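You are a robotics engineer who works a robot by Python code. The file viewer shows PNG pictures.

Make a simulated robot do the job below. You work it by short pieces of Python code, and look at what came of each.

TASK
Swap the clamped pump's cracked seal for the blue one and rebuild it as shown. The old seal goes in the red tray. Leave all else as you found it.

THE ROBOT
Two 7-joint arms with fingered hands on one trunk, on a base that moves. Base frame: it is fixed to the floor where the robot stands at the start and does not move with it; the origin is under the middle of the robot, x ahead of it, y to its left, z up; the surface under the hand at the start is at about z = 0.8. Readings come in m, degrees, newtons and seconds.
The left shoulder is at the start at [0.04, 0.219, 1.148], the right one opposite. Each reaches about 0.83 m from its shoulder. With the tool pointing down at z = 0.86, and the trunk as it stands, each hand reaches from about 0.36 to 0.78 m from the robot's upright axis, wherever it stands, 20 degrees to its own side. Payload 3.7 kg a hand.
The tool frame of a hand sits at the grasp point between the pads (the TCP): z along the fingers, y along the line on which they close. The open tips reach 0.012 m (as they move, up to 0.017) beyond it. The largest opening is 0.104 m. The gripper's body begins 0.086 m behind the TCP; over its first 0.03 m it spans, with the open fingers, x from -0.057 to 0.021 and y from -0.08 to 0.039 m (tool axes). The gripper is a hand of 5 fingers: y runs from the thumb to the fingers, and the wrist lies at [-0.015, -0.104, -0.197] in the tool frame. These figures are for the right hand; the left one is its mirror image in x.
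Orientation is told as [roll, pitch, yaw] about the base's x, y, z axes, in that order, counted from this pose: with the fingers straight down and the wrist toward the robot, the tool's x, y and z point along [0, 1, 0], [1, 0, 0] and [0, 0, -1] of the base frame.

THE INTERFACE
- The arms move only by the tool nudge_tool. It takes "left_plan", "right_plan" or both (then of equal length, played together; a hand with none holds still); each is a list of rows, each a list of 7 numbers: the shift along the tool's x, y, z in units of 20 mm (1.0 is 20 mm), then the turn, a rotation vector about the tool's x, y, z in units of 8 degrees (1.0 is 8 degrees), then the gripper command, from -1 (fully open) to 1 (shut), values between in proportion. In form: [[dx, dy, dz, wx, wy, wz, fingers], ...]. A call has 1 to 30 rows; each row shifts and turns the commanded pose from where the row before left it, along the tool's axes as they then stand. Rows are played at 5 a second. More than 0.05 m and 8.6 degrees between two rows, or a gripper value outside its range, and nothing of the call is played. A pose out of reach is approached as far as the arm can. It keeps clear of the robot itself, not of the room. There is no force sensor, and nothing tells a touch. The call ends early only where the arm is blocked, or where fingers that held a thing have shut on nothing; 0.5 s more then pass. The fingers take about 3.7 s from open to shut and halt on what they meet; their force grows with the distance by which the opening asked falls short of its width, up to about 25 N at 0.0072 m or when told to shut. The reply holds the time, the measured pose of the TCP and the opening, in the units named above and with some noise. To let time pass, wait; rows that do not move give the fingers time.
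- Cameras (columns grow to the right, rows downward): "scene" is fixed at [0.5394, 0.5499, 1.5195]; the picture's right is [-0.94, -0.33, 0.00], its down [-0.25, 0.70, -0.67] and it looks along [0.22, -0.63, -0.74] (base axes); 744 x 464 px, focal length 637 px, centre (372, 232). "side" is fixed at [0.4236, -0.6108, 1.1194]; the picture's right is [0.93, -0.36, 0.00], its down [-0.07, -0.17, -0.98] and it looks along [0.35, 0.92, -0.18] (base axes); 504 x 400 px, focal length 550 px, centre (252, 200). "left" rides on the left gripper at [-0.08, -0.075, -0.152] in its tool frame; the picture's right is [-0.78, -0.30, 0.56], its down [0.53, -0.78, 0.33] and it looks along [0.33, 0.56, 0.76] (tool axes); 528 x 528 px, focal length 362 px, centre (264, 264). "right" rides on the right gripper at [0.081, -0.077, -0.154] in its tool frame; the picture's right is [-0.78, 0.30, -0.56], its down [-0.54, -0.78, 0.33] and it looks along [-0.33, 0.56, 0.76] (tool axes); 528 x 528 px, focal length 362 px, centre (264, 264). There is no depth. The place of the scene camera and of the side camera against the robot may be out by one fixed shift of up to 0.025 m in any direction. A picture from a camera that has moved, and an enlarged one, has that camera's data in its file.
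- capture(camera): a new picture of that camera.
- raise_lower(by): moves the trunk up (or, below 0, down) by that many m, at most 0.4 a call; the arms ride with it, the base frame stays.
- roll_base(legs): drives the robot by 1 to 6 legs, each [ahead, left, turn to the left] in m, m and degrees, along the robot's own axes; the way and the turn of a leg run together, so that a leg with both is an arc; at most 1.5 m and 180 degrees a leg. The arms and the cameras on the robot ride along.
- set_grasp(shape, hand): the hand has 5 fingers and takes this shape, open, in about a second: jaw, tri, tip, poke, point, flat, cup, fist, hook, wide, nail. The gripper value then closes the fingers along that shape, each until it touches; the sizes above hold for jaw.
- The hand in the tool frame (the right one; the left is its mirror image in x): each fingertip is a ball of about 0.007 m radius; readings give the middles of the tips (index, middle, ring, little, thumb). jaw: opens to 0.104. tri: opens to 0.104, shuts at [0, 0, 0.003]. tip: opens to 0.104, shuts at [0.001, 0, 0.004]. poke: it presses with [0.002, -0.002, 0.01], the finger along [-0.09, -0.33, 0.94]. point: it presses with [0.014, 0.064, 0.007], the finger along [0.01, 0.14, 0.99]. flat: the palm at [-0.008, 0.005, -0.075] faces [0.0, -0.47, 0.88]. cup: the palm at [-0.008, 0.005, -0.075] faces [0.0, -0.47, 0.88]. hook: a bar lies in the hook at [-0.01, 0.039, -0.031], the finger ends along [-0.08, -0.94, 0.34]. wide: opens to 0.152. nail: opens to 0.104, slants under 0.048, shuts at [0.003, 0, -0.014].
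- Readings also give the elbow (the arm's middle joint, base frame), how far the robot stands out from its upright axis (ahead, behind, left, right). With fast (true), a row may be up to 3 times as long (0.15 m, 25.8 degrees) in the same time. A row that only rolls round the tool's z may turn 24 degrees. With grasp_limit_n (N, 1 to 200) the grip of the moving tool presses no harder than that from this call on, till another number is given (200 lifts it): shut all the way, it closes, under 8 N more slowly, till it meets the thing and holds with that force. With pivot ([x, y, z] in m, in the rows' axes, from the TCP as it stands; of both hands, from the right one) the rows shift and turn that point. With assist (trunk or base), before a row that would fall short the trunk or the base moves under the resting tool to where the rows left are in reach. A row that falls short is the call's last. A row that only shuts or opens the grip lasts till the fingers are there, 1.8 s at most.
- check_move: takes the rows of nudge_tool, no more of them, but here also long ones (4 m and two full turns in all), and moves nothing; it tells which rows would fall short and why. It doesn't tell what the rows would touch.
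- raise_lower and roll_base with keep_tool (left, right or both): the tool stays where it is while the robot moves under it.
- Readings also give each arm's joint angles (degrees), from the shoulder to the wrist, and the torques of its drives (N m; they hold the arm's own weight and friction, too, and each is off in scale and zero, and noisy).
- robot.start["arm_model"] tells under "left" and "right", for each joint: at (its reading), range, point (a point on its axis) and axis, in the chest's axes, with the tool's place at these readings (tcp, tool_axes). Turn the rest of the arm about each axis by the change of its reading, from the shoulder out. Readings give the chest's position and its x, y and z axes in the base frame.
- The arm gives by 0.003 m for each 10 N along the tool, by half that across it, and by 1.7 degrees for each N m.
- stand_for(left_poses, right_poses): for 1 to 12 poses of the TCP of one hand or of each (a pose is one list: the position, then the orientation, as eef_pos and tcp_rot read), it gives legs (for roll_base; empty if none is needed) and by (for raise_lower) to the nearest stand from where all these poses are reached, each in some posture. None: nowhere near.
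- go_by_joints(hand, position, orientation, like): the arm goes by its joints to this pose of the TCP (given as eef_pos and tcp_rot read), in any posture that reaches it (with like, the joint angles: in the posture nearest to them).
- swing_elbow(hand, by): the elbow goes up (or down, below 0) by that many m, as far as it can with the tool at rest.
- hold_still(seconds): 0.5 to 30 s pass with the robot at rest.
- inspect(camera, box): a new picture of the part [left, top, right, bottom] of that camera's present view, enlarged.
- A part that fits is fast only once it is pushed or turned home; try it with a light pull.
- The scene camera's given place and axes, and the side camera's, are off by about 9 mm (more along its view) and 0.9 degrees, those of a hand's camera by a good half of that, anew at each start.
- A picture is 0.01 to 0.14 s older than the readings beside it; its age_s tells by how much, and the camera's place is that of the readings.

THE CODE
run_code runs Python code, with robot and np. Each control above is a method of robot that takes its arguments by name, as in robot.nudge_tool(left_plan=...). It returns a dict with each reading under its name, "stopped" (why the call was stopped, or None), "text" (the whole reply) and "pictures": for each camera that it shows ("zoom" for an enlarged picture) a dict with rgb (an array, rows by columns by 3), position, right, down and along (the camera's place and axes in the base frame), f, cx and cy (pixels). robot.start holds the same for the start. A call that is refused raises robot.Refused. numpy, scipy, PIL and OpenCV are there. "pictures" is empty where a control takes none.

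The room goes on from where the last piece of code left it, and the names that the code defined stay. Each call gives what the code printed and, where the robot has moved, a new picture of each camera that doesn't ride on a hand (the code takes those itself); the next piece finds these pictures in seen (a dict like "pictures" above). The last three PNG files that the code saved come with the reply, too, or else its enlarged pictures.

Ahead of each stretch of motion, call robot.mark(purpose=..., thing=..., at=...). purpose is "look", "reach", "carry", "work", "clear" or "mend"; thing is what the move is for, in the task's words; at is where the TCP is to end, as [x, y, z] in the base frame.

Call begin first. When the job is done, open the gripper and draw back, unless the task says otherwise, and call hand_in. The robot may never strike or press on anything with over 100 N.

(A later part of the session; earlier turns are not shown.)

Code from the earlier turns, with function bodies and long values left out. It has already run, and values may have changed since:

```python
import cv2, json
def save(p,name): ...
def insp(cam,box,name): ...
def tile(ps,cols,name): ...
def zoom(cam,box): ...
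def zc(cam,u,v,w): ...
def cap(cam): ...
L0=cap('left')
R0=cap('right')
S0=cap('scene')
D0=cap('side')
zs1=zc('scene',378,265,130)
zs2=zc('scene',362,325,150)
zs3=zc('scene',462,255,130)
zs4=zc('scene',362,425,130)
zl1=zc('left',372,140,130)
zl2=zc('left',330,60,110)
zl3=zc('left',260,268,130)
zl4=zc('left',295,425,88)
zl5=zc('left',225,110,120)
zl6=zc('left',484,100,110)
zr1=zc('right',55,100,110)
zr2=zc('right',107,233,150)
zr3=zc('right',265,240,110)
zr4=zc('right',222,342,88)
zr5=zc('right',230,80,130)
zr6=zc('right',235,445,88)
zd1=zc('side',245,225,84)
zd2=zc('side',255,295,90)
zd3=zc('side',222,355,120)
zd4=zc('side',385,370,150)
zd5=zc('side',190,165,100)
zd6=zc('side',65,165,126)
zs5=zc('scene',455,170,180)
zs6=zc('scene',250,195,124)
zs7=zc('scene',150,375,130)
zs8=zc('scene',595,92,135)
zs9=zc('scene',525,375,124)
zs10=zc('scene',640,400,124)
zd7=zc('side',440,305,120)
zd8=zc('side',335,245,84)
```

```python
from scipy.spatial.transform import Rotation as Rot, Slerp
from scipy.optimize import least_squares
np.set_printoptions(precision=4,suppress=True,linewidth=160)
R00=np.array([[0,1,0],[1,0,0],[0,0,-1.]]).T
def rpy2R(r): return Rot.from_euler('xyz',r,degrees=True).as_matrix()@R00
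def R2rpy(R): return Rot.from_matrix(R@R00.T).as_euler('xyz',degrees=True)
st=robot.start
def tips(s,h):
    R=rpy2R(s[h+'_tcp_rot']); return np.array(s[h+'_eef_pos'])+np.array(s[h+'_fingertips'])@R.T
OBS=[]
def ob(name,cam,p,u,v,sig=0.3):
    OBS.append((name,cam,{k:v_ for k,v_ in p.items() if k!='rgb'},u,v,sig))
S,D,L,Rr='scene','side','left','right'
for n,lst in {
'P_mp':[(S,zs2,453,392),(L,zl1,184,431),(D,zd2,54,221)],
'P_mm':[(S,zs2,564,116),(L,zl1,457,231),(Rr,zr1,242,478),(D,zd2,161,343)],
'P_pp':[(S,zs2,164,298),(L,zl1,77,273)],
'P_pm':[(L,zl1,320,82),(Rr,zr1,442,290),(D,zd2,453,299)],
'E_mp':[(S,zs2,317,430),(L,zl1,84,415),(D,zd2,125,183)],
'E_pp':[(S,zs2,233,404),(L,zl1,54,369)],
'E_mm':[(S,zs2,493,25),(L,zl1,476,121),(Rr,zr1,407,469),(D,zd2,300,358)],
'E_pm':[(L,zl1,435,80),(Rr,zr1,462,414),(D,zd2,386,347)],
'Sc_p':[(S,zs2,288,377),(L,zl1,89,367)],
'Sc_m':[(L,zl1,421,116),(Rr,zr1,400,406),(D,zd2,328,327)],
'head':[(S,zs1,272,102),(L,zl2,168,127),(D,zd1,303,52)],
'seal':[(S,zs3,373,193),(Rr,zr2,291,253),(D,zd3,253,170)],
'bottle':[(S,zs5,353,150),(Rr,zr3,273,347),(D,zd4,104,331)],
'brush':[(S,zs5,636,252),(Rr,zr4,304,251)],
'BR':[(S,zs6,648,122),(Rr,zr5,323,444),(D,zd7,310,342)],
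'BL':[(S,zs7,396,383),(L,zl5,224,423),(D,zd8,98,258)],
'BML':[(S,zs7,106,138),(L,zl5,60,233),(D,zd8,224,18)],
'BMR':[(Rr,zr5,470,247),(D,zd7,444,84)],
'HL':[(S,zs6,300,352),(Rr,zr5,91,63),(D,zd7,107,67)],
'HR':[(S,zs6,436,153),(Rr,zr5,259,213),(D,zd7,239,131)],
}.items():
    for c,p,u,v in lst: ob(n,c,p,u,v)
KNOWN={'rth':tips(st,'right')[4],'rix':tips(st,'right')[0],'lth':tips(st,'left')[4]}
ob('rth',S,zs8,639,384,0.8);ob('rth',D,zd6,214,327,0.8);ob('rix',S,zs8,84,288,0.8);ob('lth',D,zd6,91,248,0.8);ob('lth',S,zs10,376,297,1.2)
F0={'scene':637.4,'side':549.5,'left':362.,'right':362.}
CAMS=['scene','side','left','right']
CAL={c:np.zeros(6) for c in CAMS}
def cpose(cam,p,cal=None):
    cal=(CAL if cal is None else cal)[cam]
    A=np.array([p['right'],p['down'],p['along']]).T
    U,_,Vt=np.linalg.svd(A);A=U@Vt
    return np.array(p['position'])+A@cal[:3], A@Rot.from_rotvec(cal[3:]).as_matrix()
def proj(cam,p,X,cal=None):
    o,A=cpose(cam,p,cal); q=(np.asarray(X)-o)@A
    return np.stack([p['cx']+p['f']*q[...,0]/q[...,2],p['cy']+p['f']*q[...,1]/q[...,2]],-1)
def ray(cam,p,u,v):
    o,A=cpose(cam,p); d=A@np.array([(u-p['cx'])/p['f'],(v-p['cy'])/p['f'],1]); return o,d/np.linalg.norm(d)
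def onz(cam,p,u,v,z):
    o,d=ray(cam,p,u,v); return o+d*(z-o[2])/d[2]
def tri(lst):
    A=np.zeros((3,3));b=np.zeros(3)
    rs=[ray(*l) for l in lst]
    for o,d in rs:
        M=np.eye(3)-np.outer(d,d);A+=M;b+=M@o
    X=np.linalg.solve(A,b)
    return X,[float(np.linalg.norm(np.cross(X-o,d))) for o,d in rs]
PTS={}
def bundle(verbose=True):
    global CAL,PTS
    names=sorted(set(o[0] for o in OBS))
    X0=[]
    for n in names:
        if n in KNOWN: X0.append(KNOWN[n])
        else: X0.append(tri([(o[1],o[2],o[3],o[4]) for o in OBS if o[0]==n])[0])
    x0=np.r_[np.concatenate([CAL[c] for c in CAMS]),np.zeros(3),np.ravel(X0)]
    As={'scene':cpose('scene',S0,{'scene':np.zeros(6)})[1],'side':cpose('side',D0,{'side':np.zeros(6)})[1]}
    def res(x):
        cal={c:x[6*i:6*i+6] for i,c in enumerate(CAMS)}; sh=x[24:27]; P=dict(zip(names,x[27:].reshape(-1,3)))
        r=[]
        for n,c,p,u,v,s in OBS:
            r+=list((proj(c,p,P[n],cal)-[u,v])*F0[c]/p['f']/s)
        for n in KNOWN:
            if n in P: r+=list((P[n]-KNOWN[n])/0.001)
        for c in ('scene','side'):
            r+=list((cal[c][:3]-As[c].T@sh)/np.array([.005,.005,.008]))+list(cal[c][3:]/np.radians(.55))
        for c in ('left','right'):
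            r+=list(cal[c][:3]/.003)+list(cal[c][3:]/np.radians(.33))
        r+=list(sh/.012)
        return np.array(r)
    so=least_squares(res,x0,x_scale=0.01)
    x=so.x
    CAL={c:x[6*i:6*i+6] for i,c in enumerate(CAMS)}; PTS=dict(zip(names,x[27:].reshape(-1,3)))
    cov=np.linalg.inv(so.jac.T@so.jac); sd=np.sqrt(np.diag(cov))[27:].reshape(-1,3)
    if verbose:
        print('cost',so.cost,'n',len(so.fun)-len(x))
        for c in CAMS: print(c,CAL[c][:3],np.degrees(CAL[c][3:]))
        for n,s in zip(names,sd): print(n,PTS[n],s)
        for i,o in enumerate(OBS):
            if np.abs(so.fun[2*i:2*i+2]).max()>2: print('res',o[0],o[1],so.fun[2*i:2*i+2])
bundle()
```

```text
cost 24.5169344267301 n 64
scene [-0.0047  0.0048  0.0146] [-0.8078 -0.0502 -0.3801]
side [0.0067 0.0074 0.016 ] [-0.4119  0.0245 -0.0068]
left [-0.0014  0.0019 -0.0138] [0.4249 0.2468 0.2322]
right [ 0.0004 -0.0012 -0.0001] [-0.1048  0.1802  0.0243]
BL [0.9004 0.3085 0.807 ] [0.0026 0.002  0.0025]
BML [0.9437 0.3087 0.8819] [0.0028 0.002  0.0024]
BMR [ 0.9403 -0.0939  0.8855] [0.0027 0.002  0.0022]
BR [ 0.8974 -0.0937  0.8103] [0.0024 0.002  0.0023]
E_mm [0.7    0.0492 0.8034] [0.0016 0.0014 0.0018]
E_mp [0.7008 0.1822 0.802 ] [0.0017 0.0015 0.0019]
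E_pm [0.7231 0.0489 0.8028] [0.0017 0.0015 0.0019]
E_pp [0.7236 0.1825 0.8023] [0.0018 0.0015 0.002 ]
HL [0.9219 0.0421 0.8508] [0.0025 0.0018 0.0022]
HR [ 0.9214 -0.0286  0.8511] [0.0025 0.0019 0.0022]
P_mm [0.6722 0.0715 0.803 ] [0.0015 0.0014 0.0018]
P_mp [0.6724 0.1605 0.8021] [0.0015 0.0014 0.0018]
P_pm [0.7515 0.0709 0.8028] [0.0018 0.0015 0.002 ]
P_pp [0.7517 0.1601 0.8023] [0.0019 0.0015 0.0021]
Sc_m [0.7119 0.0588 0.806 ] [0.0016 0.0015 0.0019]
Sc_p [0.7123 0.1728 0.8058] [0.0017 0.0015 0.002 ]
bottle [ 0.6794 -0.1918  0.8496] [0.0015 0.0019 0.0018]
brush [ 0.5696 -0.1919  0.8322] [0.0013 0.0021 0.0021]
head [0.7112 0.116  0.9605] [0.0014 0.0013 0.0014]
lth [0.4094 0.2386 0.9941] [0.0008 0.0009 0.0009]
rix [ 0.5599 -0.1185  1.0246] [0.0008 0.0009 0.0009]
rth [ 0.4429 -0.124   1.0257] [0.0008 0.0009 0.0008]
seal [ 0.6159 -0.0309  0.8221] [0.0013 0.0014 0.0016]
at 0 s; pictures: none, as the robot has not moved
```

```python
def bundle(verbose=True,show=None):
    global CAL,PTS
    names=sorted(set(o[0] for o in OBS))
    X0=[]
    for n in names:
        if n in KNOWN: X0.append(KNOWN[n])
        elif n in PTS: X0.append(PTS[n])
        else: X0.append(tri([(o[1],o[2],o[3],o[4]) for o in OBS if o[0]==n])[0])
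    x0=np.r_[np.concatenate([CAL[c] for c in CAMS]),np.zeros(3),np.ravel(X0)]
    As={'scene':cpose('scene',S0,{'scene':np.zeros(6)})[1],'side':cpose('side',D0,{'side':np.zeros(6)})[1]}
    def res(x):
        cal={c:x[6*i:6*i+6] for i,c in enumerate(CAMS)}; sh=x[24:27]; P=dict(zip(names,x[27:].reshape(-1,3)))
        r=[]
        for n,c,p,u,v,s in OBS:
            r+=list((proj(c,p,P[n],cal)-[u,v])*F0[c]/p['f']/s)
        for n in KNOWN:
            if n in P: r+=list((P[n]-KNOWN[n])/0.001)
        for c in ('scene','side'):
            r+=list((cal[c][:3]-As[c].T@sh)/np.array([.006,.006,.016]))+list(cal[c][3:]/np.radians(.55))
        for c in ('left','right'):
            r+=list(cal[c][:3]/np.array([.003,.003,.009]))+list(cal[c][3:]/np.radians(.33))
        r+=list(sh/.012)
        # plate is level
        zz=[P[k][2] for k in ('P_mm','P_mp','P_pm','P_pp','E_mm','E_mp','E_pm','E_pp')]
        r+=list((np.array(zz)-np.mean(zz))/0.0005)
        r+=[(P['BL'][2]-P['BR'][2])/.0005,(P['BML'][2]-P['BMR'][2])/.0005]
        return np.array(r)
    so=least_squares(res,x0,x_scale=0.01)
    x=so.x
    CAL={c:x[6*i:6*i+6] for i,c in enumerate(CAMS)}; PTS=dict(zip(names,x[27:].reshape(-1,3)))
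    cov=np.linalg.inv(so.jac.T@so.jac); sd=np.sqrt(np.diag(cov))[27:].reshape(-1,3)
    if verbose:
        print('cost',so.cost,'n',len(so.fun)-len(x))
        for c in CAMS: print(c,CAL[c][:3],np.degrees(CAL[c][3:]))
        for n,s in zip(names,sd):
            if show is None or n in show: print(n,PTS[n],s)
        for i,o in enumerate(OBS):
            if np.abs(so.fun[2*i:2*i+2]).max()>2: print('res',o[0],o[1],so.fun[2*i:2*i+2])
bundle()
AX=np.mean([PTS[k] for k in ('P_mm','P_mp','P_pm','P_pp')],0)[:2]; print('axis',AX)
def circ(c,r,z,n=90):
    t=np.linspace(0,2*np.pi,n); return np.c_[c[0]+r*np.cos(t),c[1]+r*np.sin(t),np.full(n,z)]
def overlay(cam,p,curves,col=(255,255,0),pts=(),sc=1):
    im=np.ascontiguousarray(p['rgb']).copy()
    if sc!=1: im=cv2.resize(im,None,fx=sc,fy=sc,interpolation=cv2.INTER_CUBIC)
    for c in curves:
        q=proj(cam,p,c)*sc
        for a in q[::2]: cv2.circle(im,(int(round(a[0]*16)),int(round(a[1]*16))),10,col,-1,cv2.LINE_AA,4)
    for X in pts:
        o,A=cpose(cam,p); dist=((np.array(X)-o)@A)[2]
        a=proj(cam,p,X)*sc
        cv2.circle(im,(int(a[0]*16),int(a[1]*16)),int(16*sc*0.007*p['f']/dist),(255,0,255),1,cv2.LINE_AA,4)
    return im
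def sidez(p,u,v,ax=None,cam='side'):
    ax=AX if ax is None else ax
    o,d=ray(cam,p,u,v); n=np.r_[ax-o[:2],0]; n/=np.linalg.norm(n)
    X=o+d*((np.r_[ax,0]-o)@n)/(d@n); t=np.array([n[1],-n[0],0])
    return np.array([(X-np.r_[ax,0])@t,X[2]])
for nm,p,u,v in [('capR_top',zd1,382,60),('capR_bot',zd1,382,92),('hubL',zd1,250,175),('hubR',zd1,357,175),('sprL',zd1,260,235),('sprR',zd1,351,228),('rodL',zd1,275,250),('rodR',zd1,334,250),('colL',zd1,210,346),('colR',zd1,400,345),('colLb',zd2,158,42),('colRb',zd2,333,42),('barL',zd2,177,100),('barR',zd2,315,100),('clampL',zd2,144,150),('clampR',zd2,349,148),('spout tip',zd1,55,176),('spout tip2',zd1,17,157)]:
    print(nm,sidez(p,u,v))
for nm,u,v in [('flL',192,170),('flR',315,168),('flRb',315,197),('plL',206,236),('plR',302,236),('hL',225,170),('hR',281,170)]:
    print(nm,sidez(zd3,u,v,PTS['seal'][:2]))
print('plate bottom', sidez(zd2,161,361,PTS['P_mm'][:2]), sidez(zd2,300,379,PTS['E_mm'][:2]))
print('red tray',[onz('left',zl3,u,v,0.815) for u,v in [(308,60),(428,285),(155,470)]])
```

```text
cost 14.94612895384771 n 74
scene [-0.0024  0.      0.0131] [-1.1417 -0.2214 -0.3125]
side [0.008  0.0115 0.0152] [ 0.009  -0.1032  0.083 ]
left [-0.0017  0.0018 -0.0169] [ 0.3378 -0.0565  0.3799]
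right [ 0.0009 -0.0007 -0.0003] [ 0.0359 -0.0068  0.1649]
BL [0.8999 0.3103 0.8104] [0.0028 0.002  0.0023]
BML [0.943  0.3101 0.8855] [0.003  0.002  0.0022]
BMR [ 0.9407 -0.0928  0.8857] [0.0029 0.0021 0.0022]
BR [ 0.8977 -0.0923  0.8105] [0.0026 0.0021 0.0023]
E_mm [0.6999 0.0505 0.8044] [0.0016 0.0014 0.0019]
E_mp [0.7005 0.1838 0.8041] [0.0017 0.0015 0.0019]
E_pm [0.7229 0.0501 0.8041] [0.0018 0.0015 0.0019]
E_pp [0.7234 0.1841 0.8042] [0.0019 0.0015 0.002 ]
HL [0.9218 0.0433 0.852 ] [0.0027 0.0018 0.0022]
HR [ 0.9214 -0.0274  0.8518] [0.0027 0.0019 0.0022]
P_mm [0.6721 0.0728 0.8041] [0.0015 0.0014 0.0019]
P_mp [0.6721 0.162  0.804 ] [0.0016 0.0014 0.0019]
P_pm [0.7513 0.0722 0.8042] [0.0019 0.0015 0.002 ]
P_pp [0.7515 0.1617 0.8042] [0.002  0.0015 0.002 ]
Sc_m [0.7117 0.06   0.8072] [0.0017 0.0014 0.0019]
Sc_p [0.712  0.1743 0.8077] [0.0018 0.0015 0.002 ]
bottle [ 0.6797 -0.191   0.8489] [0.0016 0.002  0.0017]
brush [ 0.5697 -0.1909  0.8316] [0.0013 0.0021 0.0021]
head [0.711  0.1165 0.9623] [0.0015 0.0013 0.0014]
lth [0.4088 0.2384 0.9953] [0.0009 0.0009 0.0008]
rix [ 0.5598 -0.1186  1.0247] [0.0008 0.0009 0.0009]
rth [ 0.4428 -0.1242  1.0255] [0.0008 0.0009 0.0008]
seal [ 0.6159 -0.0297  0.8225] [0.0013 0.0014 0.0017]
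axis [0.7117 0.1172]
capR_top [0.0183 0.9604]
capR_bot [0.0183 0.9526]
hubL [-0.0132  0.9324]
hubR [0.0124 0.9324]
sprL [-0.0109  0.9177]
sprR [0.011  0.9194]
rodL [-0.0073  0.9139]
rodR [0.0069 0.9139]
colL [-0.0231  0.8901]
colR [0.0228 0.8903]
colLb [-0.0231  0.8641]
colRb [0.0228 0.8641]
barL [-0.0182  0.8482]
barR [0.0181 0.8482]
clampL [-0.027   0.8345]
clampR [0.0272 0.835 ]
spout tip [-0.0599  0.9322]
spout tip2 [-0.0689  0.9369]
flL [-0.017  0.823]
flR [0.017  0.8226]
flRb [0.017 0.814]
plL [-0.0135  0.8032]
plR [0.0133 0.8024]
hL [-0.0079  0.8227]
hR [0.0076 0.8223]
plate bottom [-0.0001  0.7991] [0.0002 0.7991]
red tray [array([0.6935, 0.2715, 0.815 ]), array([0.5972, 0.2661, 0.815 ]), array([0.5959, 0.3715, 0.815 ])]
at 0 s; pictures: none, as the robot has not moved
```

```python
AM=robot.start['arm_model']
def fk(h,q):
    m=AM[h]; R=np.eye(3); t=np.zeros(3); pts=[]
    for i in range(7):
        a=np.array(m['axis'][i]);a=a/np.linalg.norm(a);p=np.array(m['point'][i])
        pts.append(R@p+t)
        Ri=Rot.from_rotvec(a*np.radians(q[i]-m['at'][i])).as_matrix()
        t=R@(p-Ri@p)+t; R=R@Ri
    return R@np.array(m['tcp'])+t, R@np.array(m['tool_axes']).T, np.array(pts)
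def ik(h,p,R,q0,margin=4):
    rg=np.array(AM[h]['range'])
    def f(q):
        a,B,_=fk(h,q); return np.r_[(a-p)*1000,Rot.from_matrix(B@R.T).as_rotvec()*200,(q-q0)*0.003]
    s=least_squares(f,np.clip(q0,rg[:,0]+margin+.1,rg[:,1]-margin-.1),bounds=(rg[:,0]+margin,rg[:,1]-margin),max_nfev=40)
    return s.x,np.linalg.norm(s.fun[:6])
import time
t0=time.time()
for bx,by,bz in [(0.15,0.05,0.06),(0.2,0.05,0.06)]:
    ch=np.array([bx,by,1.148+bz])
    for h in ('left',):
        for sgn in (1,-1):
            q=np.array(AM[h]['at']); out=[]
            for yaw in range(0,181,15):
                q,e=ik(h,np.r_[AX,0.882]-ch,rpy2R([0,0,sgn*yaw]),q)
                if e>1: break
                out.append((sgn*yaw,np.round(q)))
            print(bx,by,bz,h,out[-1] if out else None)
print(time.time()-t0)
lp=[[AX[0],AX[1],0.882,0,0,y] for y in (-100,-30,50)]+[[0.616,-0.03,0.822,0,0,-30],[0.645,0.32,0.83,0,0,0],[AX[0],AX[1],1.0,0,0,-30]]
rp=[[AX[0],AX[1],0.96,0,0,60],[AX[0],AX[1],1.01,0,0,60]]
print(robot.stand_for(left_poses=lp,right_poses=rp)['text'])
print([onz('scene',S0,u,v,0.799) for u,v in [(572,240),(540,400)]],[onz('left',L0,u,v,0.799) for u,v in [(527,287),(300,400)]])
```

```text
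0.15 0.05 0.06 left (105, array([  74.,  -16.,  -78.,   18.,   46., -109.,  137.]))
0.15 0.05 0.06 left (-120, array([  73.,    2.,  -61.,   20.,   94.,  -93., -106.]))
0.2 0.05 0.06 left (120, array([  81.,   -6., -104.,   41.,   86., -111.,  167.]))
0.2 0.05 0.06 left (-165, array([  76.,   -6.,  -78.,   16.,   95., -110., -141.]))
1.600050449371338
legs: [[0.225, 0.0, 0.0]]
by: 0.0
[array([ 0.4718, -0.1181,  0.799 ]), array([0.4715, 0.1482, 0.799 ])] [array([0.4719, 0.0939, 0.799 ]), array([0.4752, 0.3304, 0.799 ])]
at 0 s; pictures: scene, side
```

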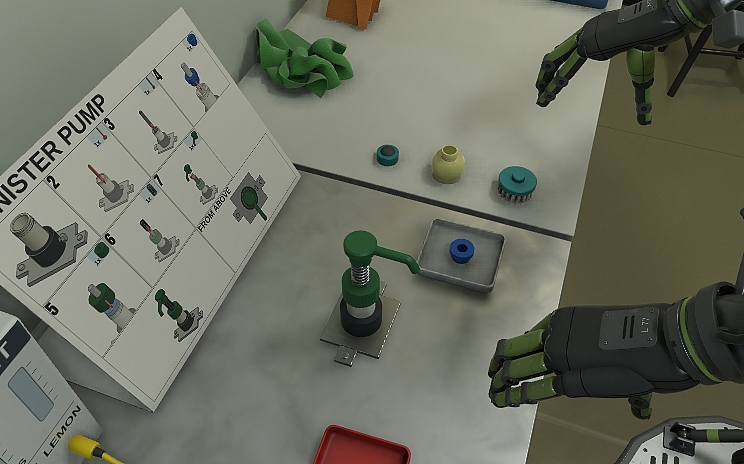

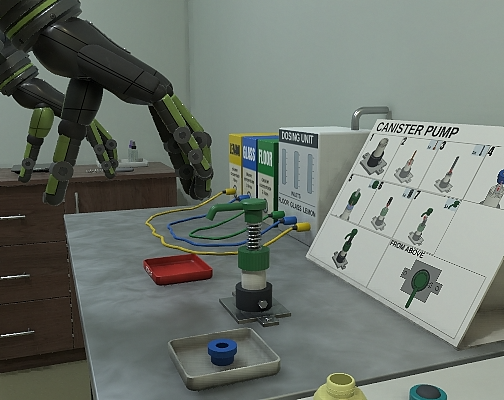

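```python
z1=zc('right',75,400,170); z2=zc('left',220,460,200); z3=zc('scene',670,420,150)
tile([z1,z2,z3],3,'a.png')
print([onz('right',R0,u,v,0.0) for u,v in [(40,395),(65,407),(95,400)]])
print([onz('left',L0,u,v,0.0) for u,v in [(273,466),(135,495)]])
for z in (0.2,0.3,0.4): print([onz('scene',S0,u,v,z) for u,v in [(617,462),(635,435),(670,418)]])
for bx,by,bz in [(0.21,0.0,0.0)]:
    ch=np.array([bx,by,1.148+bz])
    for h in ('left',):
        for sgn in (1,-1):
            q=np.array(AM[h]['at']); out=[]
            for yaw in range(0,181,30):
                q,e=ik(h,np.r_[AX,0.882]-ch,rpy2R([0,0,sgn*yaw]),q)
                if e>1: break
                print(sgn*yaw,np.round(q))
```

```text
[array([ 0.5135, -0.0884,  0.    ]), array([ 0.5101, -0.1598,  0.    ]), array([ 0.5548, -0.221 ,  0.    ])]
[array([0.5283, 0.8996, 0.    ]), array([0.6436, 1.5888, 0.    ])]
[array([ 0.2356, -0.1001,  0.2   ]), array([ 0.2055, -0.1725,  0.2   ]), array([ 0.1373, -0.2376,  0.2   ])]
[array([ 0.2592, -0.0511,  0.3   ]), array([ 0.2314, -0.1179,  0.3   ]), array([ 0.1684, -0.178 ,  0.3   ])]
[array([ 0.2828, -0.002 ,  0.4   ]), array([ 0.2572, -0.0633,  0.4   ]), array([ 0.1995, -0.1184,  0.4   ])]
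0 [ 52.  33. -56. 112.  30. -92.  58.]
30 [  60.   26.  -67.  106.   28. -109.   90.]
60 [  82.   20.  -92.   94.   54. -111.  130.]
90 [  90.   12. -103.   78.   77. -111.  155.]
120 [ 104.   -1. -134.   61.  120.  -97.  168.]
0 [ 52.  33. -56. 112.  30. -92.  58.]
-30 [ 52.  39. -53. 109.  49. -74.  26.]
-60 [ 54.  39. -52.  98.  73. -69. -14.]
-90 [ 60.  34. -55.  83.  92. -79. -52.]
-120 [ 69.  26. -63.  66. 102. -94. -83.]
-150 [  78.   17.  -79.   50.  110. -105. -114.]
-180 [  87.    8. -101.   41.  117. -111. -145.]
at 0 s; pictures: none, as the robot has not moved
```

View /workdir/runs/start0/a.png

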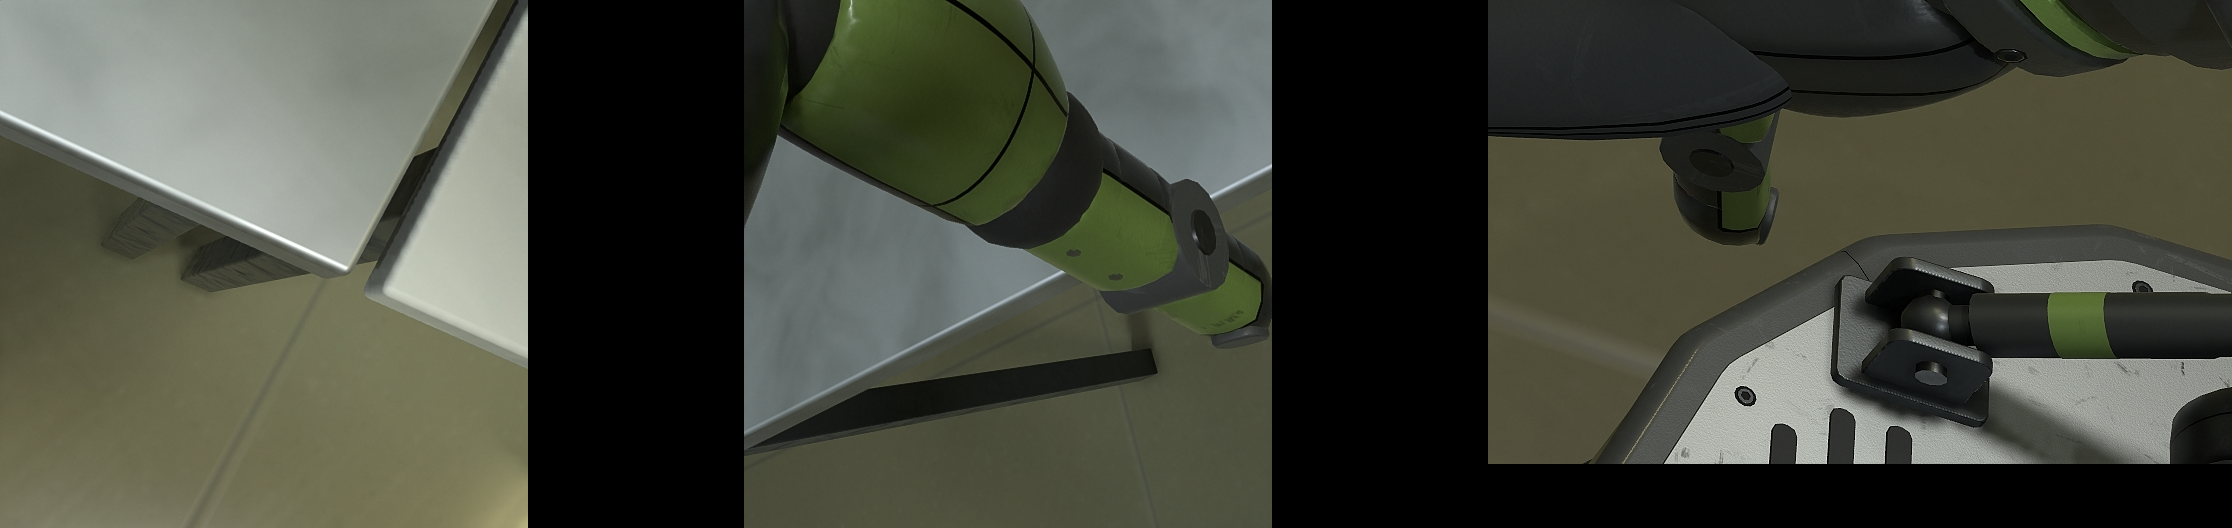

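```python
robot.mark(purpose='reach',thing='pump head',at=[float(AX[0]),float(AX[1]),0.962])
r=robot.roll_base(legs=[[0.18,0.04,0]]); print(r['text'])
r=robot.set_grasp(shape='tri',hand='right'); print(r['text'])
```

```text
time: 2.2
left_eef_pos: [0.6494, 0.2763, 0.9981]
left_tcp_rot: [-0.1, 0.1, -0.1]
left_opening: 0.1034
left_shape: jaw
left_fingertips: [[-0.0066, 0.0586, 0.0035], [0.0114, 0.0589, 0.0041], [0.0289, 0.0596, 0.0004], [0.0429, 0.0562, -0.0188], [0.0006, -0.0591, 0.0023]]
left_joint angles: [56.6, 51.9, -38.0, 122.9, 53.1, -98.8, 49.1]
left_joint torques: [16.56, 3.42, 6.89, 0.8, -0.41, 0.57, -0.1]
left_elbow: [0.4032, 0.5007, 1.0485]
right_eef_pos: [0.6808, -0.0852, 1.0289]
right_tcp_rot: [-0.2, 0.1, -0.1]
right_opening: 0.1037
right_shape: jaw
right_fingertips: [[0.0053, 0.0578, 0.0032], [-0.0114, 0.0592, 0.0042], [-0.0281, 0.0585, 0.0007], [-0.043, 0.0563, -0.0191], [0.0, -0.0586, 0.0025]]
right_joint angles: [80.7, 36.7, -63.0, 112.7, -124.7, 99.1, -115.8]
right_joint torques: [14.69, 1.36, 6.45, 0.39, -0.68, -0.4, 0.0]
right_elbow: [0.4833, -0.3517, 1.1147]
trunk travel left (down, up): [-0.385, 0.086]
robot x, y, heading: [0.179, 0.0414, 0.1]
stands out: [0.577, 0.353, 0.54, 0.467]
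chest position: [0.1821, 0.0406, 1.1477]
chest axes: [[1.0, -0.0019, -0.0024], [0.0019, 1.0, -0.0006], [0.0024, 0.0006, 1.0]]
time: 3.1
left_eef_pos: [0.6492, 0.2762, 0.998]
left_tcp_rot: [-0.1, 0.1, -0.1]
left_opening: 0.1034
left_shape: jaw
left_fingertips: [[-0.0066, 0.0586, 0.0035], [0.0114, 0.0589, 0.0041], [0.0289, 0.0596, 0.0004], [0.0429, 0.0562, -0.0188], [0.0006, -0.0591, 0.0023]]
left_joint angles: [56.5, 51.9, -38.0, 122.8, 53.1, -98.8, 49.1]
left_joint torques: [17.17, 3.17, 6.46, 0.51, -0.52, 0.69, -0.11]
left_elbow: [0.4031, 0.5, 1.0477]
right_eef_pos: [0.6807, -0.0855, 1.0292]
right_tcp_rot: [-0.2, 0.1, -0.1]
right_opening: 0.1021
right_shape: tri
right_fingertips: [[0.0082, 0.0575, 0.0022], [-0.0097, 0.0594, 0.0036], [-0.0264, -0.0068, -0.0536], [-0.0354, -0.0095, -0.0555], [0.0, -0.0586, 0.0025]]
right_joint angles: [80.7, 36.7, -63.0, 112.7, -124.7, 99.1, -115.8]
right_joint torques: [14.73, 0.44, 5.92, 0.17, -0.67, -0.57, -0.08]
right_elbow: [0.4833, -0.3517, 1.1147]
trunk travel left (down, up): [-0.385, 0.086]
robot x, y, heading: [0.1789, 0.0414, 0.1]
stands out: [0.577, 0.353, 0.539, 0.467]
chest position: [0.1816, 0.0404, 1.1477]
chest axes: [[1.0, -0.0019, -0.0021], [0.0019, 1.0, -0.0005], [0.0021, 0.0005, 1.0]]
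at 3 s; pictures: scene, side
```

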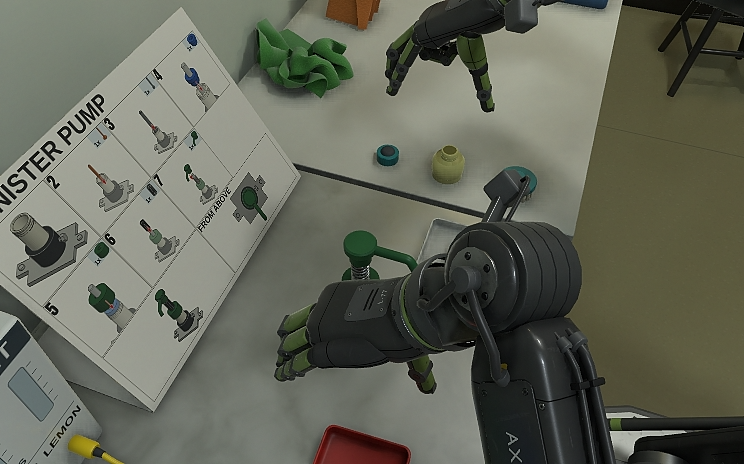

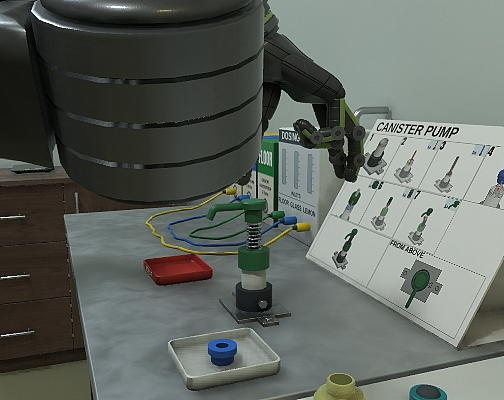

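```python
rl=robot.capture(camera='left'); print([k for k in rl.keys()])
L1=rl['pictures']['left'];R1=cap('right')
def zat(cam,X,w,base=None):
    p=base if base is not None else cap(cam)
    u,v=proj(cam,p,X); return zc(cam,u,v,w)
def marks(cam,p,Xs,col=(255,0,0)):
    im=np.ascontiguousarray(p['rgb']).copy()
    for X in Xs:
        a=proj(cam,p,X)
        if np.all(np.abs(a)<5000): cv2.drawMarker(im,(int(round(a[0])),int(round(a[1]))),col,cv2.MARKER_CROSS,7,1)
    return im
tile([marks('left',L1,PTS.values()),marks('right',R1,PTS.values())],2,'a.png')
for i in range(4):
    p=cap('left');print(p['position'],p['along'],p['right'])
```

```text
['stopped', 'text', 'taken', 'pictures']
[0.574  0.196  1.1489] [ 0.5538  0.3309 -0.7641] [-0.3002 -0.7765 -0.554 ]
[0.574  0.196  1.1489] [ 0.5538  0.3309 -0.7641] [-0.3002 -0.7765 -0.554 ]
[0.574  0.196  1.1489] [ 0.5538  0.3309 -0.7641] [-0.3002 -0.7765 -0.554 ]
[0.574  0.196  1.1489] [ 0.5538  0.3309 -0.7641] [-0.3002 -0.7765 -0.554 ]
at 3 s; pictures: a.png
```

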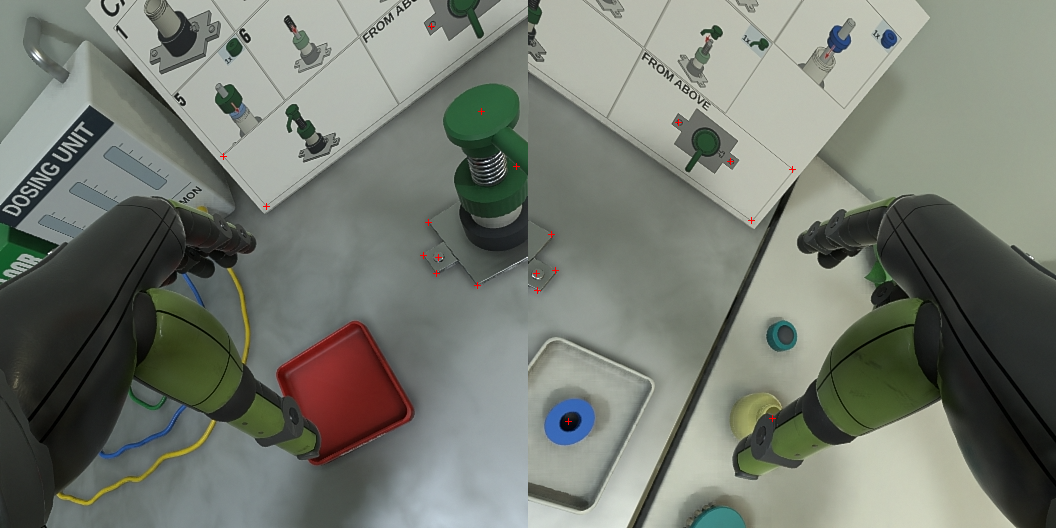

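```python
Y=(255,255,0)
a1=zat('left',PTS['head'],110,L1);a2=zat('left',PTS['Sc_p']+[0,-0.015,0],100,L1);a3=zat('left',(PTS['BL']+PTS['BML'])/2,100,L1)
a4=zat('right',PTS['seal'],88,R1);a5=zat('right',PTS['E_pm'],100,R1);a6=zat('right',PTS['HR'],140,R1)
tile([marks('left',a,PTS.values(),Y) for a in (a1,a2,a3)]+[marks('right',a,PTS.values(),Y) for a in (a4,a5,a6)],3,'a.png')
for c,a,ns in [('left',a1,['head']),('left',a2,['Sc_p','P_mp','P_pp','E_mp','E_pp']),('left',a3,['BL','BML']),('right',a4,['seal']),('right',a5,['Sc_m','E_mm','E_pm','P_pm']),('right',a6,['HL','HR','BR','BMR'])]:
    for n in ns: print(n,proj(c,a,PTS[n]).round(1))
```

```text
head [300.6 262.5]
Sc_p [183.4 310.6]
P_mp [390.9 457.7]
P_pp [130.2 124.5]
E_mp [175.  394.7]
E_pp [103.9 299.8]
BL [374.4 392.4]
BML [148.2 129.1]
seal [238.6 261.5]
Sc_m [ 40.6 278. ]
E_mm [ 50. 368.]
E_pm [141.1 262.7]
P_pm [122.6  73.7]
HL [ 67.9 115.3]
HR [262.9 263.7]
BR [341.7 488.3]
BMR [499.2 295.9]
at 3 s; pictures: a.png
```

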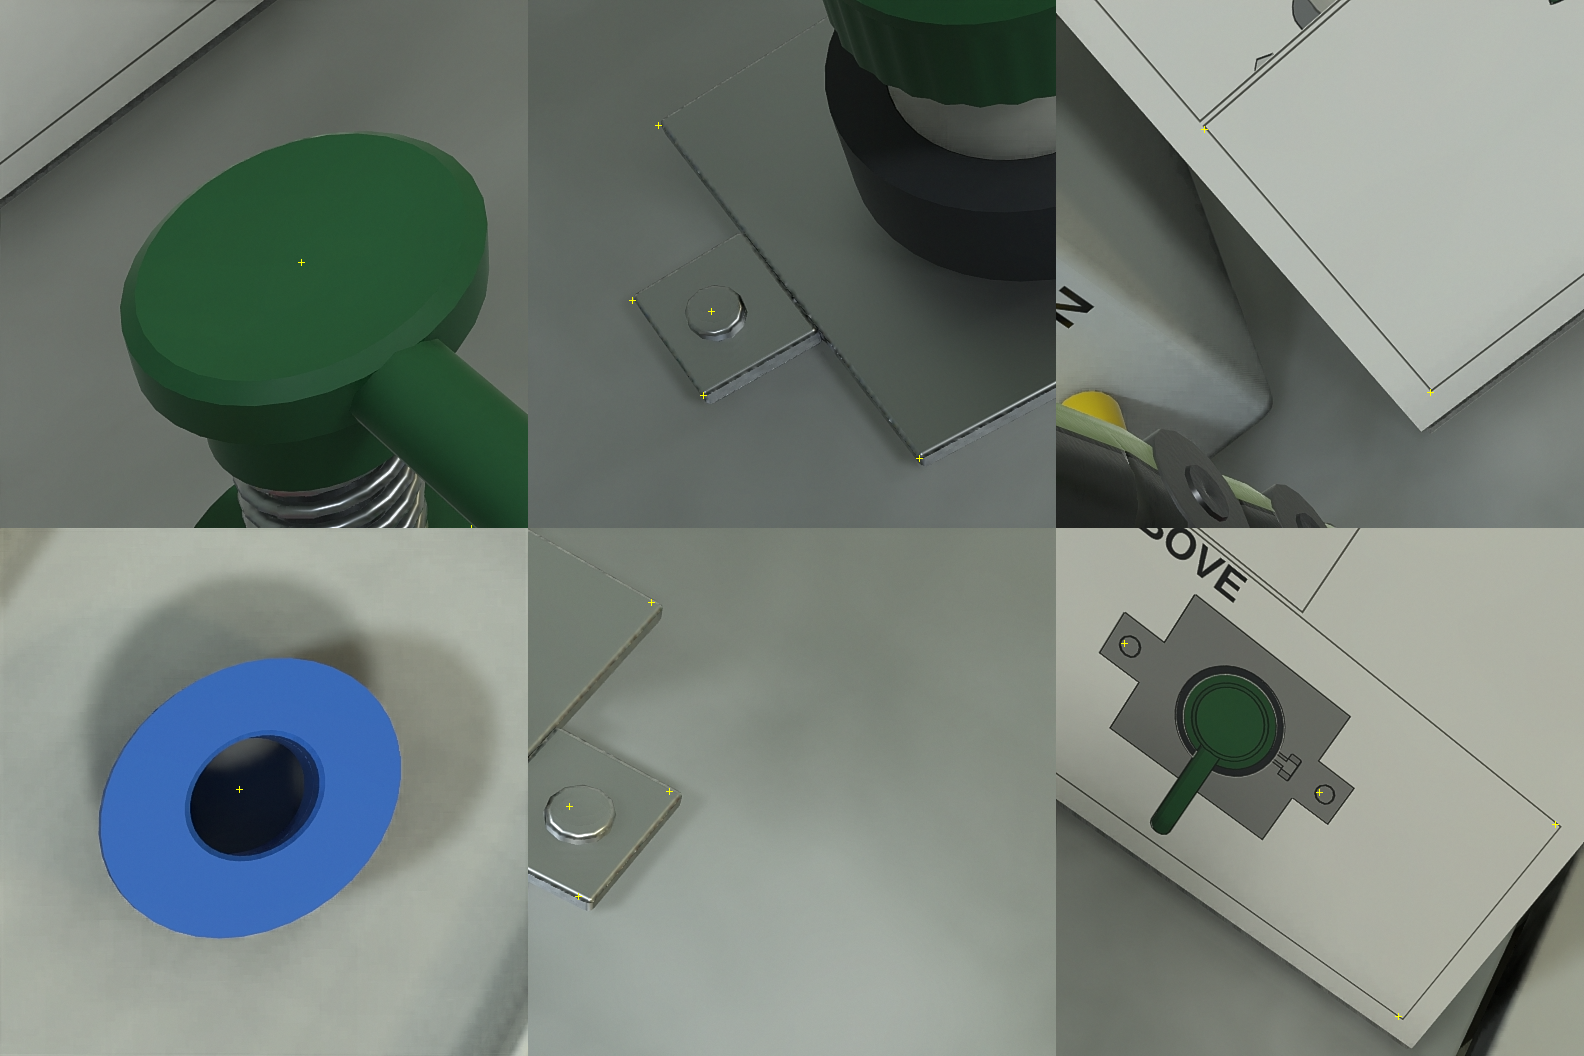

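```python
for n,c,p,u,v in [('head',L,a1,303,258),('Sc_p',L,a2,186,310),('P_mp',L,a2,392,457),('P_pp',L,a2,133,122),('E_mp',L,a2,177,395),('E_pp',L,a2,106,298),('BL',L,a3,375,390),('BML',L,a3,148,126),
  ('seal',Rr,a4,254,267),('Sc_m',Rr,a5,51,283),('E_mm',Rr,a5,63,374),('E_pm',Rr,a5,153,267),('P_pm',Rr,a5,134,78),('HL',Rr,a6,74,118),('HR',Rr,a6,269,267),('BR',Rr,a6,347,491),('BMR',Rr,a6,504,299)]:
    ob(n,c,p,u,v)
def bundle(verbose=True,show=None):
    global CAL,PTS,SHOT
    names=sorted(set(o[0] for o in OBS))
    key=lambda c,p:(c,)+tuple(np.round(p['position'],4))
    shots=sorted(set(key(o[1],o[2]) for o in OBS if o[1] in('left','right')))
    X0=[]
    for n in names:
        if n in KNOWN: X0.append(KNOWN[n])
        elif n in PTS: X0.append(PTS[n])
        else: X0.append(tri([(o[1],o[2],o[3],o[4]) for o in OBS if o[0]==n])[0])
    ns=len(shots); k0=27+6*ns
    x0=np.r_[np.concatenate([CAL[c] for c in CAMS]),np.zeros(3+6*ns),np.ravel(X0)]
    Z={c:np.zeros(6) for c in CAMS}
    As={'scene':cpose('scene',S0,Z)[1],'side':cpose('side',D0,Z)[1]}
    O=np.array([cpose(o[1],o[2],Z)[0] for o in OBS]);A=np.array([cpose(o[1],o[2],Z)[1] for o in OBS])
    ci=np.array([CAMS.index(o[1]) for o in OBS]);pi=np.array([names.index(o[0]) for o in OBS])
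    si=np.array([shots.index(key(o[1],o[2])) if o[1] in('left','right') else ns for o in OBS])
    uv=np.array([[(o[3]-o[2]['cx'])/o[2]['f'],(o[4]-o[2]['cy'])/o[2]['f']] for o in OBS]); w=np.array([F0[o[1]]/o[5] for o in OBS])
    def res(x):
        C=x[:24].reshape(4,6); cal=dict(zip(CAMS,C)); sh=x[24:27]; SH=np.vstack([x[27:k0].reshape(-1,6),np.zeros(6)]); PP=x[k0:].reshape(-1,3); P=dict(zip(names,PP))
        cc=C[ci]+SH[si]
        q=np.einsum('nij,ni->nj',A,PP[pi]-O)-cc[:,:3]
        q=Rot.from_rotvec(-cc[:,3:]).apply(q)
        r=list(((q[:,:2]/q[:,2:]-uv)*w[:,None]).ravel())
        r+=list((SH[:-1]/np.r_[[.0006]*3,[np.radians(.1)]*3]).ravel())
        for n in KNOWN:
            if n in P: r+=list((P[n]-KNOWN[n])/0.001)
        for c in ('scene','side'):
            r+=list((cal[c][:3]-As[c].T@sh)/np.array([.006,.006,.016]))+list(cal[c][3:]/np.radians(.55))
        for c in ('left','right'):
            r+=list(cal[c][:3]/np.array([.003,.003,.009]))+list(cal[c][3:]/np.radians(.33))
        r+=list(sh/.012)
        zz=[P[k][2] for k in ('P_mm','P_mp','P_pm','P_pp','E_mm','E_mp','E_pm','E_pp')]
        r+=list((np.array(zz)-np.mean(zz))/0.0005)
        r+=[(P['BL'][2]-P['BR'][2])/.0005,(P['BML'][2]-P['BMR'][2])/.0005]
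        return np.array(r)
    so=least_squares(res,x0,x_scale=0.01)
    x=so.x
    CAL={c:x[6*i:6*i+6] for i,c in enumerate(CAMS)}; PTS=dict(zip(names,x[k0:].reshape(-1,3)))
    cov=np.linalg.inv(so.jac.T@so.jac); sd=np.sqrt(np.diag(cov))[k0:].reshape(-1,3)
    if verbose:
        print('cost',so.cost,'n',len(so.fun)-len(x))
        for c in CAMS: print(c,CAL[c][:3],np.degrees(CAL[c][3:]))
        for n,s in zip(names,sd):
            if show is None or n in show: print(n,PTS[n],s)
        for i,o in enumerate(OBS):
            if np.abs(so.fun[2*i:2*i+2]).max()>2: print('res',o[0],o[1],so.fun[2*i:2*i+2])
bundle(show=['head','seal','P_mm','P_pp'])
AX=np.mean([PTS[k] for k in ('P_mm','P_mp','P_pm','P_pp')],0)[:2]; print('axis',AX)

LAST=r
CMD={h:[np.array(r[h+'_eef_pos']),rpy2R(r[h+'_tcp_rot']),-1.0] for h in ('left','right')}
def g_of(op): return float(np.clip(1-2*op/0.104,-1,1))
from scipy.interpolate import PchipInterpolator
def path(h,wps,v=0.15,w=38,n=None,ease=True):
    """wps: list of (pos, rpy or yaw or None, opening-grip value or None)"""
    p,R,g=CMD[h]
    P=[p];E=[R2rpy(R)];G=[g]
    for pos,e,gg in wps:
        P.append(P[-1] if pos is None else np.array(pos,float))
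        E.append(E[-1] if e is None else (np.array([0,0,e],float) if np.isscalar(e) else np.array(e,float)))
        G.append(G[-1] if gg is None else gg)
    P,E,G=np.array(P),np.array(E),np.array(G)
    dt=np.maximum.reduce([np.linalg.norm(np.diff(P,axis=0),axis=1)/v,np.linalg.norm(np.diff(E,axis=0),axis=1)/w,np.full(len(P)-1,0.05)])
    T=np.r_[0,np.cumsum(dt)]
    fP=PchipInterpolator(T,P)
    N=n or max(1,int(np.ceil(T[-1]*5+(1 if ease else 0))))
    while True:
        wt=np.ones(N)
        if ease and N>=3: wt[0]=wt[-1]=0.5
        s=np.cumsum(wt)/wt.sum()*T[-1]
        poses=[(fP(t),rpy2R([np.interp(t,T,E[:,k]) for k in range(3)]),float(np.interp(t,T,G))) for t in s]
        rows=[];pp,RR=p,R
        for a,B,gg in poses:
            rows.append(list(RR.T@(a-pp)/0.02)+list(np.degrees(Rot.from_matrix(RR.T@B).as_rotvec())/8)+[gg]);pp,RR=a,B
        rows=np.array(rows)
        if np.linalg.norm(rows[:,:3],axis=1).max()<2.45 and np.linalg.norm(rows[:,3:6],axis=1).max()<1.06: break
        N+=1
    return rows,poses
def rep(r,hs):
    if r['stopped']: print('STOPPED',r['stopped'])
    for h in hs:
        print(h,'t',r['time'],'pos',r[h+'_eef_pos'],'cmd',CMD[h][0],'rot',r[h+'_tcp_rot'],'open',r[h+'_opening'],'\n  tips',[r[h+'_fingertips'][i] for i in (0,1,4)],'\n  q',r[h+'_joint angles'],'tq',r[h+'_joint torques'],'chest z',r['chest position'][2])
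def play(plans,check=True,**kw):
    global LAST
    N=len(next(iter(plans.values()))[0])
    for i in range(0,N,30):
        a={h+'_plan':np.round(pl[0][i:i+30],5).tolist() for h,pl in plans.items()}
        r=robot.nudge_tool(**a,**kw); LAST=r
        for h,pl in plans.items():
            CMD[h]=list(pl[1][min(i+30,N)-1])
            if r['stopped']: CMD[h][0]=np.array(r[h+'_eef_pos']);CMD[h][1]=rpy2R(r[h+'_tcp_rot'])
        if r['stopped']: break
    rep(r,plans.keys()); return r
def move(h,wps,v=0.15,w=38,n=None,**kw): return play({h:path(h,wps,v,w,n)},**kw)
def both(lw,rw,v=0.15,w=38):
    n=max(len(path('left',lw,v,w)[0]),len(path('right',rw,v,w)[0]))
    return {'left':path('left',lw,v,w,n),'right':path('right',rw,v,w,n)}
def chk(plans):
    print(robot.check_move(**{h+'_plan':np.round(pl[0][:30],5).tolist() for h,pl in plans.items()})['text'])
def grip(h,g,rows=1,**kw):
    p,R,_=CMD[h]
    return play({h:(np.array([[0,0,0,0,0,0,g]]*rows,float),[(p,R,g)]*rows)},**kw)
pl={'right':path('right',[([0.706,0.07,1.015],60,g_of(0.07)),([AX[0],AX[1],0.988],80,g_of(0.06))])}
print(len(pl['right'][0])); chk(pl)
```

```text
cost 17.867593493075073 n 108
scene [-0.0025 -0.0001  0.0136] [-1.1091 -0.2001 -0.219 ]
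side [0.0071 0.0115 0.0153] [ 0.0303 -0.0213  0.0472]
left [-0.0012  0.0018 -0.0164] [ 0.4022 -0.0943  0.357 ]
right [-0.     -0.001  -0.0006] [0.0157 0.0472 0.2418]
P_mm [0.6722 0.0725 0.8046] [0.0012 0.0013 0.0015]
P_pp [0.7519 0.161  0.8046] [0.0015 0.0014 0.0016]
head [0.7111 0.1161 0.9626] [0.0012 0.0013 0.0013]
seal [ 0.6159 -0.0299  0.8228] [0.0011 0.0013 0.0014]
axis [0.712  0.1167]
12
right hand would fall short: row 9, 10, 11, 12 (row 9: joint 7 at its end (1 is at the shoulder); short by 0.01 m and 4.0 degrees; another posture of the arm reaches the last pose; with assist the robot looks for a place from which the rows are in reach)
right fingertips at the last pose, as now bent (base frame): [[0.713, 0.175, 0.986], [0.73, 0.173, 0.985], [0.735, 0.105, 1.042], [0.745, 0.101, 1.045], [0.701, 0.059, 0.986]]
at 3 s; pictures: scene, side
```

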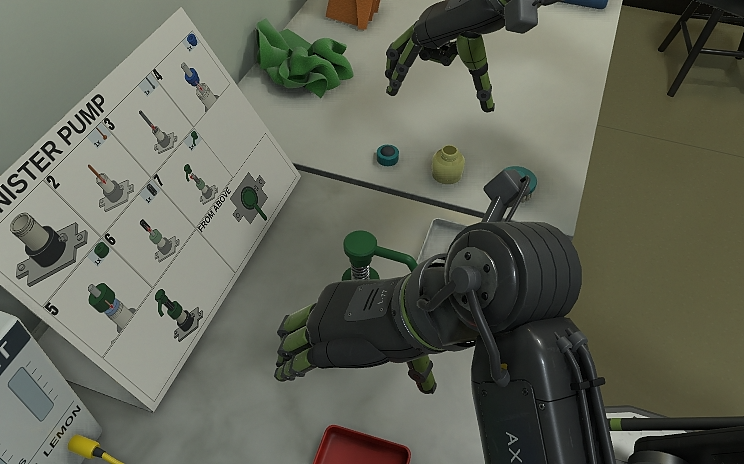

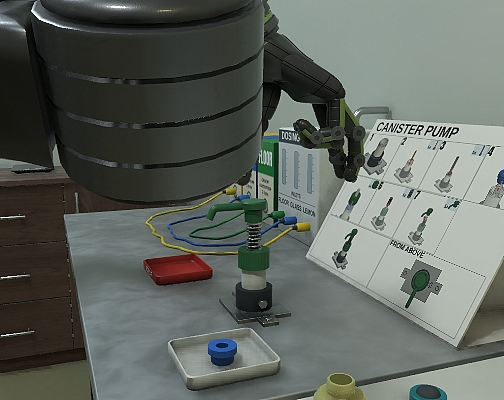

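```python
for yaw in (50,55,60):
    pl={'right':path('right',[([0.706,0.07,1.015],yaw*0.75,g_of(0.07)),([AX[0],AX[1],0.988],yaw,g_of(0.06)),([AX[0],AX[1],0.95],yaw,g_of(0.06)),([AX[0],AX[1],1.03],yaw,g_of(0.06))])}
    print(yaw,len(pl['right'][0])); chk(pl)
    print(ik('right',np.r_[AX,0.96]-np.array(LAST['chest position']),rpy2R([0,0,yaw]),np.array(AM['right']['at'])))
```

```text
50 13
every row is in reach
right fingertips at the last pose, as now bent (base frame): [[0.742, 0.166, 1.028], [0.756, 0.156, 1.027], [0.726, 0.094, 1.083], [0.733, 0.087, 1.086], [0.673, 0.071, 1.028]]
(array([  88.2329,   14.2317,  -86.0156,   83.029 , -105.0862,   58.5383, -157.9924]), np.float64(0.009098789153068446))
55 13
every row is in reach
right fingertips at the last pose, as now bent (base frame): [[0.738, 0.169, 1.028], [0.752, 0.16, 1.027], [0.728, 0.096, 1.083], [0.736, 0.088, 1.086], [0.677, 0.068, 1.028]]
(array([  88.5581,   14.3484,  -86.422 ,   81.3597, -100.2918,   56.9406, -165.7574]), np.float64(0.003903127991076576))
60 13
right hand would fall short: row 9, 12, 13 (row 9: joint 7 at its end (1 is at the shoulder); short by 0.004 m and 1.0 degrees; another posture of the arm reaches the last pose; with assist the robot looks for a place from which the rows are in reach)
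right fingertips at the last pose, as now bent (base frame): [[0.733, 0.171, 1.028], [0.748, 0.163, 1.027], [0.73, 0.097, 1.084], [0.738, 0.091, 1.087], [0.682, 0.065, 1.029]]
(array([  97.4456,   14.3743,  -99.5145,   82.2217,  -90.0143,   46.6358, -168.    ]), np.float64(8.475220391704298))
at 3 s; pictures: scene, side
```

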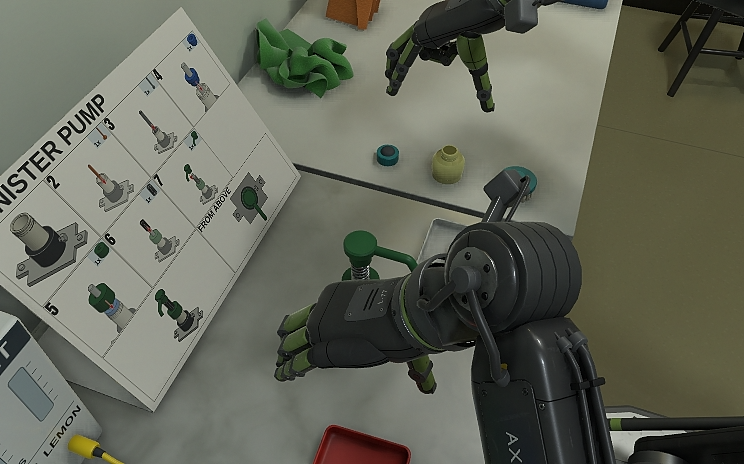

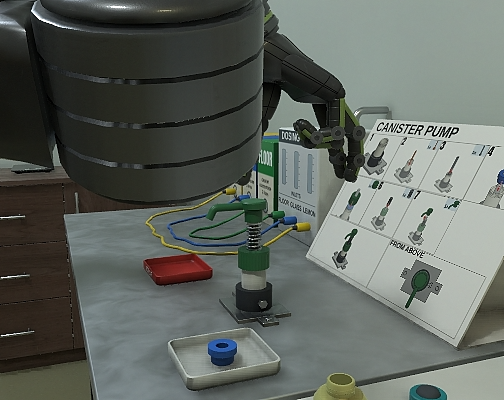

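```python
X,e=tri([(S,zs1,587,268),(D,zd1,36,166),(L,zl2,358,388)]); print('spout tip',X,e,np.degrees(np.arctan2(*(X-PTS['head'])[[1,0]])))
SPOUT0=X
robot.mark(purpose='reach',thing='pump head',at=[0.7115,0.1164,0.961])
r=move('right',[([0.706,0.07,1.015],40,g_of(0.07)),([0.7115,0.1164,0.985],52,g_of(0.056))])
def look(X,ws=(110,110,170,170),cams=('side','scene','left','right'),curves=(),hands=('left','right'),name='a.png'):
    out={};ims=[]
    T=[t for h in hands for t in tips(LAST,h)[[0,1,4]]]
    for c,w in zip(cams,ws):
        p=zat(c,X,w); out[c]=p
        ims.append(overlay(c,p,curves,pts=[t for t in T if ((t-cpose(c,p)[0])@cpose(c,p)[1])[2]>0.05]))
    tile(ims,2,name); return out
V=look(np.r_[AX,0.962],curves=[circ(AX,0.0183,0.9607)],hands=('right',))
```

```text
spout tip [0.645  0.1177 0.9404] [0.0009660885607260305, 0.0004616786329035778, 0.0009740126739303161] 178.60390565303882
right t 6.1 pos [0.7087, 0.1163, 0.9857] cmd [0.7115 0.1164 0.985 ] rot [-0.1, -0.1, 52.2] open 0.0566 
  tips [[0.0082, 0.0349, 0.0034], [-0.0091, 0.0351, 0.0038], [0.0003, -0.0363, 0.0037]] 
  q [79.9, 12.3, -68.9, 84.0, -112.5, 71.6, -164.2] tq [16.6, 0.09, 6.09, 1.14, -0.23, -0.82, 0.01] chest z 1.147
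at 6 s; pictures: scene, side, a.png
```

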